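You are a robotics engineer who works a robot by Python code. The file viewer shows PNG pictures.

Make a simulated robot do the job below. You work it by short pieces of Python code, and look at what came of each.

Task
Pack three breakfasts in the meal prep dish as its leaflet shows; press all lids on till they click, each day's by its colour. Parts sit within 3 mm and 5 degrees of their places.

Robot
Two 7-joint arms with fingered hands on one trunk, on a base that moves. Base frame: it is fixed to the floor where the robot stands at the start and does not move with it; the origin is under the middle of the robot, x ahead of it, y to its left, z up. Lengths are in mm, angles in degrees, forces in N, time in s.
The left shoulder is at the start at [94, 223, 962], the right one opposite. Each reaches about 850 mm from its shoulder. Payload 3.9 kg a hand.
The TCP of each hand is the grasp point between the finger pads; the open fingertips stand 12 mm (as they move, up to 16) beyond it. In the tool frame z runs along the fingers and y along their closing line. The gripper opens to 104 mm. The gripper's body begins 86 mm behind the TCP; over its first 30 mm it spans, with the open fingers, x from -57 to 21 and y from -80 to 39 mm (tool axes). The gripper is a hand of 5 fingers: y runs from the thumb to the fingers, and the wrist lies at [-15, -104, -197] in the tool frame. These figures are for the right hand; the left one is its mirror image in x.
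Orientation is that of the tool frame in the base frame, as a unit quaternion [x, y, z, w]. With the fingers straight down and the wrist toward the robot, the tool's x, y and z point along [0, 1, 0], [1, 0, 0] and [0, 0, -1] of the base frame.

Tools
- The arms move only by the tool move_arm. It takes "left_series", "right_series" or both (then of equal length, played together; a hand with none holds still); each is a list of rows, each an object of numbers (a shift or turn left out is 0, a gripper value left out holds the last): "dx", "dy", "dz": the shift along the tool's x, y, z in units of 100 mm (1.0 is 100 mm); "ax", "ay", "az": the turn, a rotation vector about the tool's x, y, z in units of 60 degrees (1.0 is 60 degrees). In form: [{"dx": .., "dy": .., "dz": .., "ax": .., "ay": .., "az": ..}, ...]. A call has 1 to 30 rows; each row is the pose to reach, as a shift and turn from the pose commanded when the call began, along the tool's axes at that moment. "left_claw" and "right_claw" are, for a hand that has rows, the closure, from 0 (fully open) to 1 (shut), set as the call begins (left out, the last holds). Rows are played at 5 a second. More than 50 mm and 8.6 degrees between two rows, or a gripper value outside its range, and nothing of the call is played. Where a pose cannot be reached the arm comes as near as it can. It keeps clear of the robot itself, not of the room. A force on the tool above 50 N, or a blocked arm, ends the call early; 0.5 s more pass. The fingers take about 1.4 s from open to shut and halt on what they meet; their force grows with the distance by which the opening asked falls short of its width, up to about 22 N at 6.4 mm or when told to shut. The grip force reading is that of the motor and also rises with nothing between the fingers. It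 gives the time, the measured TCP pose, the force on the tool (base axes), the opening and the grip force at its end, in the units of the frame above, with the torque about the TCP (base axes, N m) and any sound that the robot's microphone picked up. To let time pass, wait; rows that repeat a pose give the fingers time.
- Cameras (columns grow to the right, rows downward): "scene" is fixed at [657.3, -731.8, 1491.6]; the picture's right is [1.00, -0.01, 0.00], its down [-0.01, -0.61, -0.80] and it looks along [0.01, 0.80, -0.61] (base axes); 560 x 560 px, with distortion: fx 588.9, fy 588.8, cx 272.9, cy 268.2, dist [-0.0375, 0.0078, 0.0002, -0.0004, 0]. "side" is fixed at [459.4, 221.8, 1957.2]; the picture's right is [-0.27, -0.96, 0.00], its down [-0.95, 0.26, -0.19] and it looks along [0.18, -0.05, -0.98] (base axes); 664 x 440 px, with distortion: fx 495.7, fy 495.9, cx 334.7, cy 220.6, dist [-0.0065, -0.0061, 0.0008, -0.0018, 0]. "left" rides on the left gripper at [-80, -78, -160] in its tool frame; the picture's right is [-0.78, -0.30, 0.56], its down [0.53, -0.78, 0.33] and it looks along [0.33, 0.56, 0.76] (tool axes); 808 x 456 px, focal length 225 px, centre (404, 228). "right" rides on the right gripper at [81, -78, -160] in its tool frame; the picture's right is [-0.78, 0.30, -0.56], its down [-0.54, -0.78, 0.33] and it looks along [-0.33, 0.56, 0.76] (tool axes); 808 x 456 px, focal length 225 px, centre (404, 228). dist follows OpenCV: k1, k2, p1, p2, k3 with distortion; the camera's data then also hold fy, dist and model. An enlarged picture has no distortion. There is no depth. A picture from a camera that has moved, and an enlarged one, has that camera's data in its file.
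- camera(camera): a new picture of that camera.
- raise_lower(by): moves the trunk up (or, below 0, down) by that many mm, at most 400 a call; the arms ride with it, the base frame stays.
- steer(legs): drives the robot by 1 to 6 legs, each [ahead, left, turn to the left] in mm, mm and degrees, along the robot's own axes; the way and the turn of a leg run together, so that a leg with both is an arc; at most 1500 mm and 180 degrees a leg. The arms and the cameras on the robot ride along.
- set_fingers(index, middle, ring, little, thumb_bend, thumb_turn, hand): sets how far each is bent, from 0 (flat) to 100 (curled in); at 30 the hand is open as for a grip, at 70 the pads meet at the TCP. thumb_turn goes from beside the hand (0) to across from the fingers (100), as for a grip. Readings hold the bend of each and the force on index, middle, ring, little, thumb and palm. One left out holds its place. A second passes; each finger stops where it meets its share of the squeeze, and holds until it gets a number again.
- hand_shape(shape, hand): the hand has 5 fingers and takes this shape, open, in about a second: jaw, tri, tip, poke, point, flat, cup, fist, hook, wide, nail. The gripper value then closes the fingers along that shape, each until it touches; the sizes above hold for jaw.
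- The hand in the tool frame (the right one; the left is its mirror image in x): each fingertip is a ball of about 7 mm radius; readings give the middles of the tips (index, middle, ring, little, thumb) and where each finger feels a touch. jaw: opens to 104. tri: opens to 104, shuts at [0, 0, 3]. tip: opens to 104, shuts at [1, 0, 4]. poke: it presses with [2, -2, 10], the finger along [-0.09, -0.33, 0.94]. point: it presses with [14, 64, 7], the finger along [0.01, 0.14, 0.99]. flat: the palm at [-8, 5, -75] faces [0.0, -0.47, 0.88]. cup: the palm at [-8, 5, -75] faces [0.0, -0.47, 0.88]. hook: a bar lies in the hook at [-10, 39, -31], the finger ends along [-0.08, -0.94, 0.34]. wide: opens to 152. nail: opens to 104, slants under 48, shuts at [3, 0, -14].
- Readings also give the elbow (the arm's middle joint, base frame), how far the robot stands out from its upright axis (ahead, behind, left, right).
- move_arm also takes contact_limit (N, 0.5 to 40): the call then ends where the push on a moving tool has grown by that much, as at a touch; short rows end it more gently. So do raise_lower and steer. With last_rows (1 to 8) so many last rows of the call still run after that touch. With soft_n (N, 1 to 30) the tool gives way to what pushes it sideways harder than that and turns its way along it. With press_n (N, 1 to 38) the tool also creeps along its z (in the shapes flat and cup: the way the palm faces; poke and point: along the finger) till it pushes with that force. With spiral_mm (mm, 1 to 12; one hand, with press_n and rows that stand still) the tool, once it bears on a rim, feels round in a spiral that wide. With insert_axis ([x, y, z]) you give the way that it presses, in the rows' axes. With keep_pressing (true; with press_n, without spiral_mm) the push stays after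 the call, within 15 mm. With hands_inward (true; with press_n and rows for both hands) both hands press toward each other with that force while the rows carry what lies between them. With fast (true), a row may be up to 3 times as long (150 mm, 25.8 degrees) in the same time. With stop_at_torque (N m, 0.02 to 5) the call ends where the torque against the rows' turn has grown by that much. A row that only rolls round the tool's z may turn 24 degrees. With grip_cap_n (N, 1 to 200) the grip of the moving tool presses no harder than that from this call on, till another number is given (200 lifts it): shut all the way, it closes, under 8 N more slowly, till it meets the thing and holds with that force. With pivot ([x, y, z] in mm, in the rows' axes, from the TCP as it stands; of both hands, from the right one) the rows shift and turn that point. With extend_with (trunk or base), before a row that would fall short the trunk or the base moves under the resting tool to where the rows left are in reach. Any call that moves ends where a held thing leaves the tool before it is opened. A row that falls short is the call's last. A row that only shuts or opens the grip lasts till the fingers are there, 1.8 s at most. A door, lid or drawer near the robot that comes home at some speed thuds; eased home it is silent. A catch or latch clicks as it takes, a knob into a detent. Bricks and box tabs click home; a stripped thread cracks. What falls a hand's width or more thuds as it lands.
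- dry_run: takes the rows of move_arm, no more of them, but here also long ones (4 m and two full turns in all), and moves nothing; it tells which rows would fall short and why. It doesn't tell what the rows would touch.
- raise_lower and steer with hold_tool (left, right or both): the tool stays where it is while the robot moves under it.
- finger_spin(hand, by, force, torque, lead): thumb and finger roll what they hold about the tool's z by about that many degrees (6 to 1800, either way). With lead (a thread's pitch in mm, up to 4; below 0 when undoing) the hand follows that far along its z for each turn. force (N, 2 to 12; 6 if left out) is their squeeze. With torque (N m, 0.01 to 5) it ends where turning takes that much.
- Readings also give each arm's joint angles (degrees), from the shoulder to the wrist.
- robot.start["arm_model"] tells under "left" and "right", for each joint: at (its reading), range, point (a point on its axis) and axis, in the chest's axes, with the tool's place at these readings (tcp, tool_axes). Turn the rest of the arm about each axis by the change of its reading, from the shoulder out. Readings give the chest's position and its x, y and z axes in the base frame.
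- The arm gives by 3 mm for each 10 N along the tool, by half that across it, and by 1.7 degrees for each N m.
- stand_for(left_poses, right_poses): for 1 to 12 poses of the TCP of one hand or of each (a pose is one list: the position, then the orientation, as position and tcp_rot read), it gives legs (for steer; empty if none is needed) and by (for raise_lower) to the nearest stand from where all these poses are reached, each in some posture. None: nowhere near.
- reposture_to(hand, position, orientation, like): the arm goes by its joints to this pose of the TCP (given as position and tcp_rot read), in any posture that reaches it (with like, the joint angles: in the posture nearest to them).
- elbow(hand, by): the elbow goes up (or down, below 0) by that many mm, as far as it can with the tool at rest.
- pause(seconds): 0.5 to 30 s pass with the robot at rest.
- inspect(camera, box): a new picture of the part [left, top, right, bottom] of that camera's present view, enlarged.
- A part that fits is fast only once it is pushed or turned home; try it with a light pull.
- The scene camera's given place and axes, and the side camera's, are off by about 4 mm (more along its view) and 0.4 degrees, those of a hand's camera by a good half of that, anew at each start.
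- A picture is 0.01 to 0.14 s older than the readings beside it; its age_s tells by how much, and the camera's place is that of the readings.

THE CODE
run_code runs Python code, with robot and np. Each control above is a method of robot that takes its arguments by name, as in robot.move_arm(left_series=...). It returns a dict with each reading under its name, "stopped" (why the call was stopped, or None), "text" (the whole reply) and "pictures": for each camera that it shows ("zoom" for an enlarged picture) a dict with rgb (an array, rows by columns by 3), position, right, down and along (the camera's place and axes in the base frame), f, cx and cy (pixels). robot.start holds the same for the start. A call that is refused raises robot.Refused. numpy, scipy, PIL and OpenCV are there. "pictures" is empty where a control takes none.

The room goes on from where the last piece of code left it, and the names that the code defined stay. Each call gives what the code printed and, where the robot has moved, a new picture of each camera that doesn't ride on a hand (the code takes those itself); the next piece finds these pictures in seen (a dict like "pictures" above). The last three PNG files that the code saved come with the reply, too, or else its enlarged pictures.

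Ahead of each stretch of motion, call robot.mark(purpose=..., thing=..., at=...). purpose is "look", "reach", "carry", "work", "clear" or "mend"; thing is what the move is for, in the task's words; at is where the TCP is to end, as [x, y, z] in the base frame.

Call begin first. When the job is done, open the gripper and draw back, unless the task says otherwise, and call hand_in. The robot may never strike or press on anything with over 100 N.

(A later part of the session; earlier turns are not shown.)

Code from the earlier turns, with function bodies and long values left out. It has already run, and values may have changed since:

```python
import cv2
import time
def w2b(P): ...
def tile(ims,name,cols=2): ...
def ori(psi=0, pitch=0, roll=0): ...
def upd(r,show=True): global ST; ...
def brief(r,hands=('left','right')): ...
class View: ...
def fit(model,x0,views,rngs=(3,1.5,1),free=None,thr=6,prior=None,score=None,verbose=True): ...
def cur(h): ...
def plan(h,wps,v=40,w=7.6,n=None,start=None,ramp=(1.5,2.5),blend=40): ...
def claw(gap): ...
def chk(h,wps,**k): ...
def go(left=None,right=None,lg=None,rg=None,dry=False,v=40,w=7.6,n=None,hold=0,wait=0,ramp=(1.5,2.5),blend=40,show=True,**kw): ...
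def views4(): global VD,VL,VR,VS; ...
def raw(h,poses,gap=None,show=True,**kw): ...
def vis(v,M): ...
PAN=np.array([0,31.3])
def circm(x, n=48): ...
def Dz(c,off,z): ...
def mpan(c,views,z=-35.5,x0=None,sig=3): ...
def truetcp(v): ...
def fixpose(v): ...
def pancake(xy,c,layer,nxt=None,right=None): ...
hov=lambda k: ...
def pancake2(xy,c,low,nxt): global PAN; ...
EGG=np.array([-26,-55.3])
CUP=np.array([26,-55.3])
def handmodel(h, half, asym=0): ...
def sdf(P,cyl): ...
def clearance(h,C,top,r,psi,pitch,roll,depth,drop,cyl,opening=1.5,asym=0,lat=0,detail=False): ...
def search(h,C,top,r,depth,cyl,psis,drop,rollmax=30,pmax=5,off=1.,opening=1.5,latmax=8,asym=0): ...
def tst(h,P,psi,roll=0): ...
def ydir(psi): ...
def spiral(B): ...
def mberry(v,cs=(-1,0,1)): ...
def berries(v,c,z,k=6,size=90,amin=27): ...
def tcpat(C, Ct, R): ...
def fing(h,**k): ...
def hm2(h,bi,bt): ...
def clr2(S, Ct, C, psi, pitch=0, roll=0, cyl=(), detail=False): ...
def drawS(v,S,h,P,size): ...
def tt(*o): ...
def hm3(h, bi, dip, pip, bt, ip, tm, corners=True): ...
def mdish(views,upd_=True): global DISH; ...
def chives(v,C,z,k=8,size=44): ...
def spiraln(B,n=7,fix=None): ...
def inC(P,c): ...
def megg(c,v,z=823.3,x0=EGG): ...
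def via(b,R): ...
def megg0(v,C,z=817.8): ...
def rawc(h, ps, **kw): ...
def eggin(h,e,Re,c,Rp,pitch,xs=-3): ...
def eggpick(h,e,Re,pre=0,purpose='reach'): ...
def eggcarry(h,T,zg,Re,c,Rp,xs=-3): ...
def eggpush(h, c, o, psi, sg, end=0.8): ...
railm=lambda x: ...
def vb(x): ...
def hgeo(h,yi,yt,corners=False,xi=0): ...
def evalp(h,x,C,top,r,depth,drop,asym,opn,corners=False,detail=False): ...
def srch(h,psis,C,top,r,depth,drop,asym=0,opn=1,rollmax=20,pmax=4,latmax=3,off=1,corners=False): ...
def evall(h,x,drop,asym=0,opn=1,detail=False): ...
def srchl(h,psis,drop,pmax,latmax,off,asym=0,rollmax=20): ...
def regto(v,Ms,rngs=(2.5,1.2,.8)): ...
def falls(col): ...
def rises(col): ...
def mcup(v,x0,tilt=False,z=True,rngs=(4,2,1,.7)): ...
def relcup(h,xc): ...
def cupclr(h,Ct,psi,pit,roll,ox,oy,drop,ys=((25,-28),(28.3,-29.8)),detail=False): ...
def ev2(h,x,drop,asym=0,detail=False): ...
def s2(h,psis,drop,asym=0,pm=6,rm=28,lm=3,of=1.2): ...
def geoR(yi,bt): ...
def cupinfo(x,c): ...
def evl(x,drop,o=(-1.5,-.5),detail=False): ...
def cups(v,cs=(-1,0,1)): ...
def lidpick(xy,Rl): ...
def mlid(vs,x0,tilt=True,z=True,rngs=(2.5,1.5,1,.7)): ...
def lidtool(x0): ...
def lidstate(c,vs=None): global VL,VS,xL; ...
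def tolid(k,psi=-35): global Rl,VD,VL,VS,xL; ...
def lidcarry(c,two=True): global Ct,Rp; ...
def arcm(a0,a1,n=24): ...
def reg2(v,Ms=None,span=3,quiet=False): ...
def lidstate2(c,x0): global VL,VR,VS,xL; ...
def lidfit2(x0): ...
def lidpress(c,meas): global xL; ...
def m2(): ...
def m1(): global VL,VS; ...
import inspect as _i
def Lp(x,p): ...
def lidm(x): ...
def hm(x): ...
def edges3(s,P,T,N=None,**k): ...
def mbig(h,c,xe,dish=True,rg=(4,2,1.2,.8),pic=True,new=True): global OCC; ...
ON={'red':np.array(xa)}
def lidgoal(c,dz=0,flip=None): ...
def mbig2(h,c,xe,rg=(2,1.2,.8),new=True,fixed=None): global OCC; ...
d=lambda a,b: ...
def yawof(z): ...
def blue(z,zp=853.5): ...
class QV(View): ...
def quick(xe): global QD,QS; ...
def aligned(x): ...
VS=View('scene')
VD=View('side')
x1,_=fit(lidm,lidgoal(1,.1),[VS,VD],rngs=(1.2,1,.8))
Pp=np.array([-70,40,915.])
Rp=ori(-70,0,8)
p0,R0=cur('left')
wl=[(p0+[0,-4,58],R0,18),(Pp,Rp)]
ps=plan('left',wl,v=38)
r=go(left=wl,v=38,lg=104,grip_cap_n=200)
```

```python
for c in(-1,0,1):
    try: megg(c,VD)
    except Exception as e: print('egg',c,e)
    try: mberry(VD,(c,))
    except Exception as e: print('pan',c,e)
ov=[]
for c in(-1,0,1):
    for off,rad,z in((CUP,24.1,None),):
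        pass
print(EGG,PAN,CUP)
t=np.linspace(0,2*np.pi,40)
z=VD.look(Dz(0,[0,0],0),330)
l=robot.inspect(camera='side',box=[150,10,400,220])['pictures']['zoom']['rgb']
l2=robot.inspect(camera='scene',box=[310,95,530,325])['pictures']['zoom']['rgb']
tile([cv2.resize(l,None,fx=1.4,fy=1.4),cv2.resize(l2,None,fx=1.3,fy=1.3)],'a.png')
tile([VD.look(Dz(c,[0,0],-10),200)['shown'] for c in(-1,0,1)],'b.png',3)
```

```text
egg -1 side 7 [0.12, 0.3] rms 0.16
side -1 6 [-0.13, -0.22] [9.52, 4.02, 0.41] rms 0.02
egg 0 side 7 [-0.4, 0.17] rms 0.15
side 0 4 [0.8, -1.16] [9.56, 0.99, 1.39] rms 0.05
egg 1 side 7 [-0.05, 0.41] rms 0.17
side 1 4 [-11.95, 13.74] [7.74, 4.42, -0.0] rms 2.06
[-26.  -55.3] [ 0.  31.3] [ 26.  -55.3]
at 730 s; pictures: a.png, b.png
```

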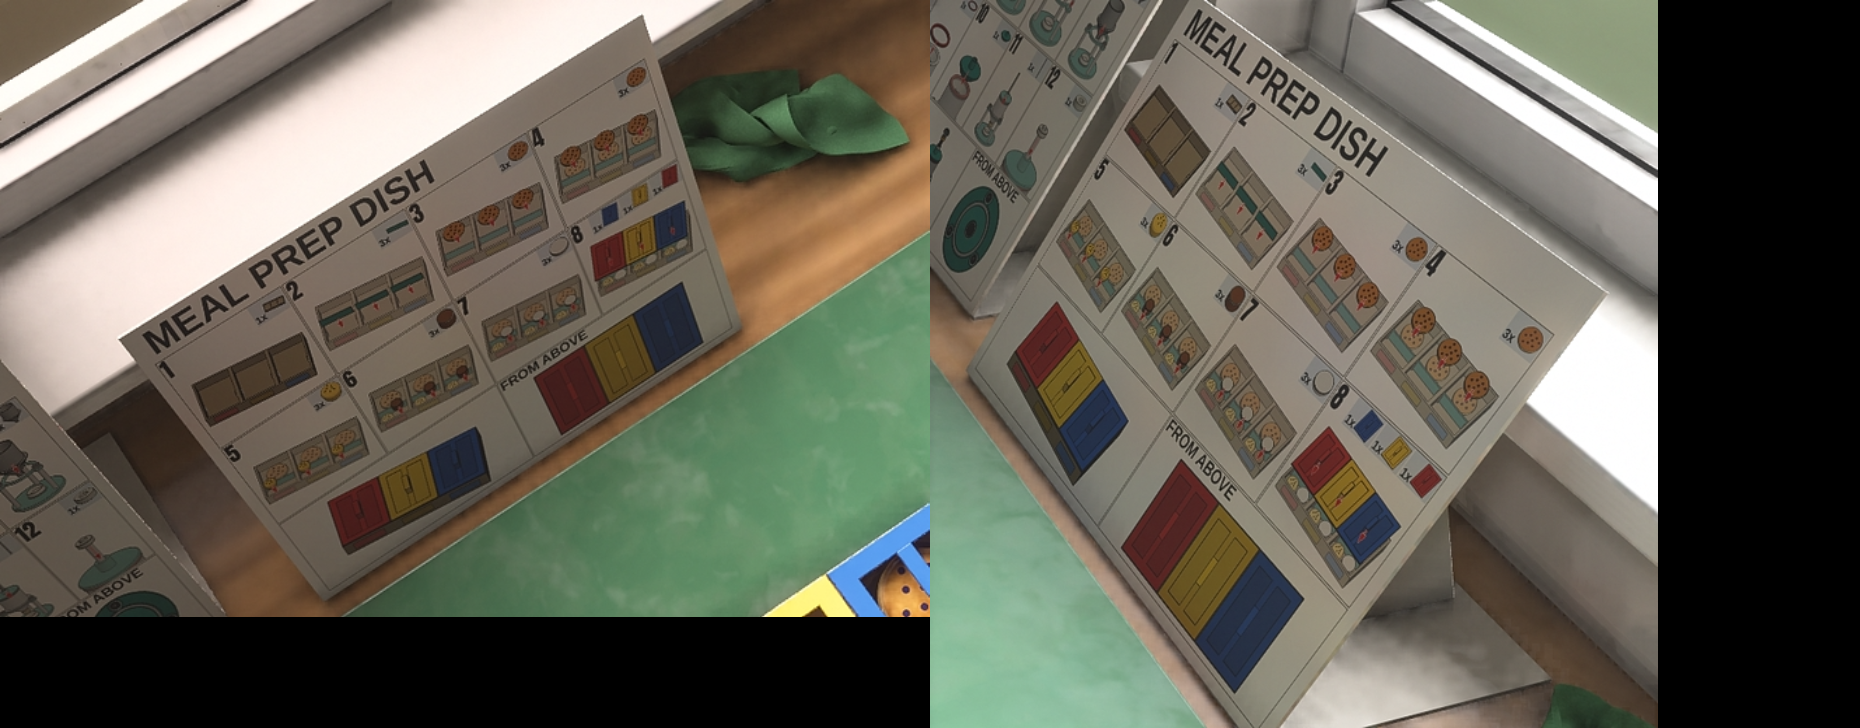

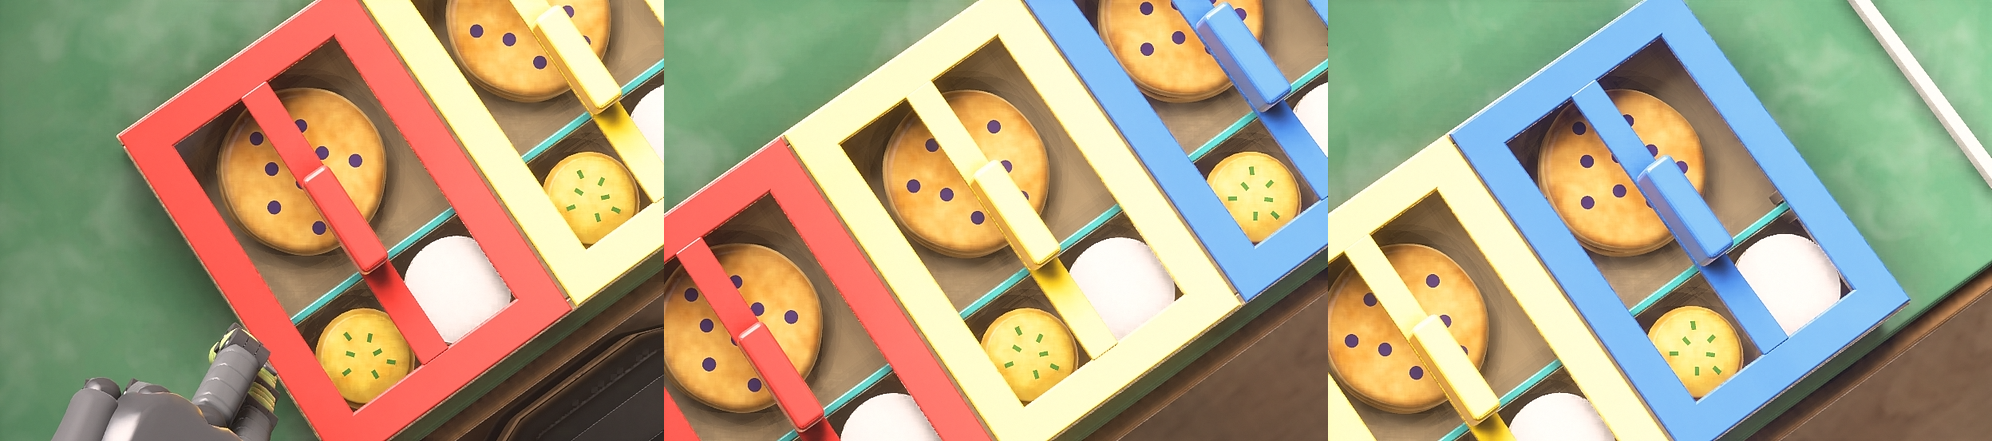

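```python
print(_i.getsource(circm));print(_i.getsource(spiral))
B=berries(VD,1,814.5);print(np.round([inC([*b[:2],0],1)[:2]-PAN for b in B],1).tolist())
from scipy.optimize import least_squares
res={}
for c in(-1,0,1):
    x,_=fit(circm,np.r_[Dz(c,PAN,0)[:2],814,40,0,0],[VD],rngs=(3,2,1.2),free=[0,1,3],verbose=False)
    print('pancake',c,np.round(inC(x[:3],c)[:2]-PAN,1).tolist(),round(x[3],1));res[c]=x
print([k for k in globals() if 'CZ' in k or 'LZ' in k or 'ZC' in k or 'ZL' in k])
ims=[]
for c in(-1,0,1):
    x=mlid([VD,VS],Dz(c,CUP,-7),tilt=False,rngs=(3,2,1.2,.8));print('cup',c,np.round(inC(x[:3],c)[:2]-CUP,1).tolist(),round(x[2],1))
    ims.append(VD.look(Dz(c,[0,-10],-10),170,np.r_[circm(x)[0],circm(res[c])[0]])['shown'])
tile(ims,'b.png',3)
```

```text
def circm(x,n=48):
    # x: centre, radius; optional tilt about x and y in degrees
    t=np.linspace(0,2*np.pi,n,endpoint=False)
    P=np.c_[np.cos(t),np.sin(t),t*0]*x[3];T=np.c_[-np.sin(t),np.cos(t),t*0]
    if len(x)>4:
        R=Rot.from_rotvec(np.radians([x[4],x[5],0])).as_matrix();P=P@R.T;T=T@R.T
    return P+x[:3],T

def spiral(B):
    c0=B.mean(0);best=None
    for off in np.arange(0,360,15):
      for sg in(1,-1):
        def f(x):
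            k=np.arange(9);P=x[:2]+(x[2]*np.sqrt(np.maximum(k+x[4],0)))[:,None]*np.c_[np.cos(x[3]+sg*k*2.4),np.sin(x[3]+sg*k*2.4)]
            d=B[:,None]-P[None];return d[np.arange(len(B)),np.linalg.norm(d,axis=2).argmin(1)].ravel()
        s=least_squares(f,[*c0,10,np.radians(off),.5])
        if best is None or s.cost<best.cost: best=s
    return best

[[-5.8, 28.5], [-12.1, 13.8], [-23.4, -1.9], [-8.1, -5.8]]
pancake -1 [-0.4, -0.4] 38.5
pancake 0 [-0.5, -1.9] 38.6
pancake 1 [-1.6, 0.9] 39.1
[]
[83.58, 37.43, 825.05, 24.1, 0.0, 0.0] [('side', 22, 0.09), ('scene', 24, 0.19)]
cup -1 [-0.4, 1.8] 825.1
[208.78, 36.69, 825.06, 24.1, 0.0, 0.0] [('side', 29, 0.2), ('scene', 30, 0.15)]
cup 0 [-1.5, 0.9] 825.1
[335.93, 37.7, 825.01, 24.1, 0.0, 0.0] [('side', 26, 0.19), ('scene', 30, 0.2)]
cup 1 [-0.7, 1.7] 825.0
at 733 s; pictures: b.png
```

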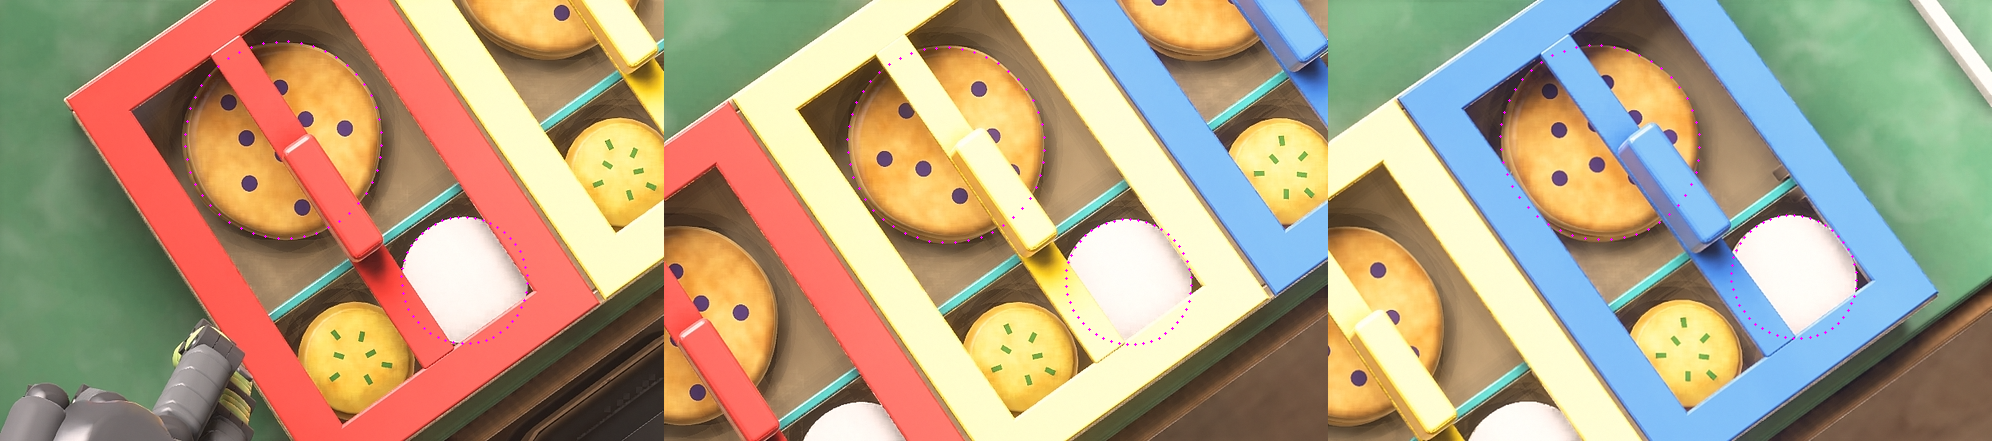

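Request:
hand_in()

```text
Handed in.
```

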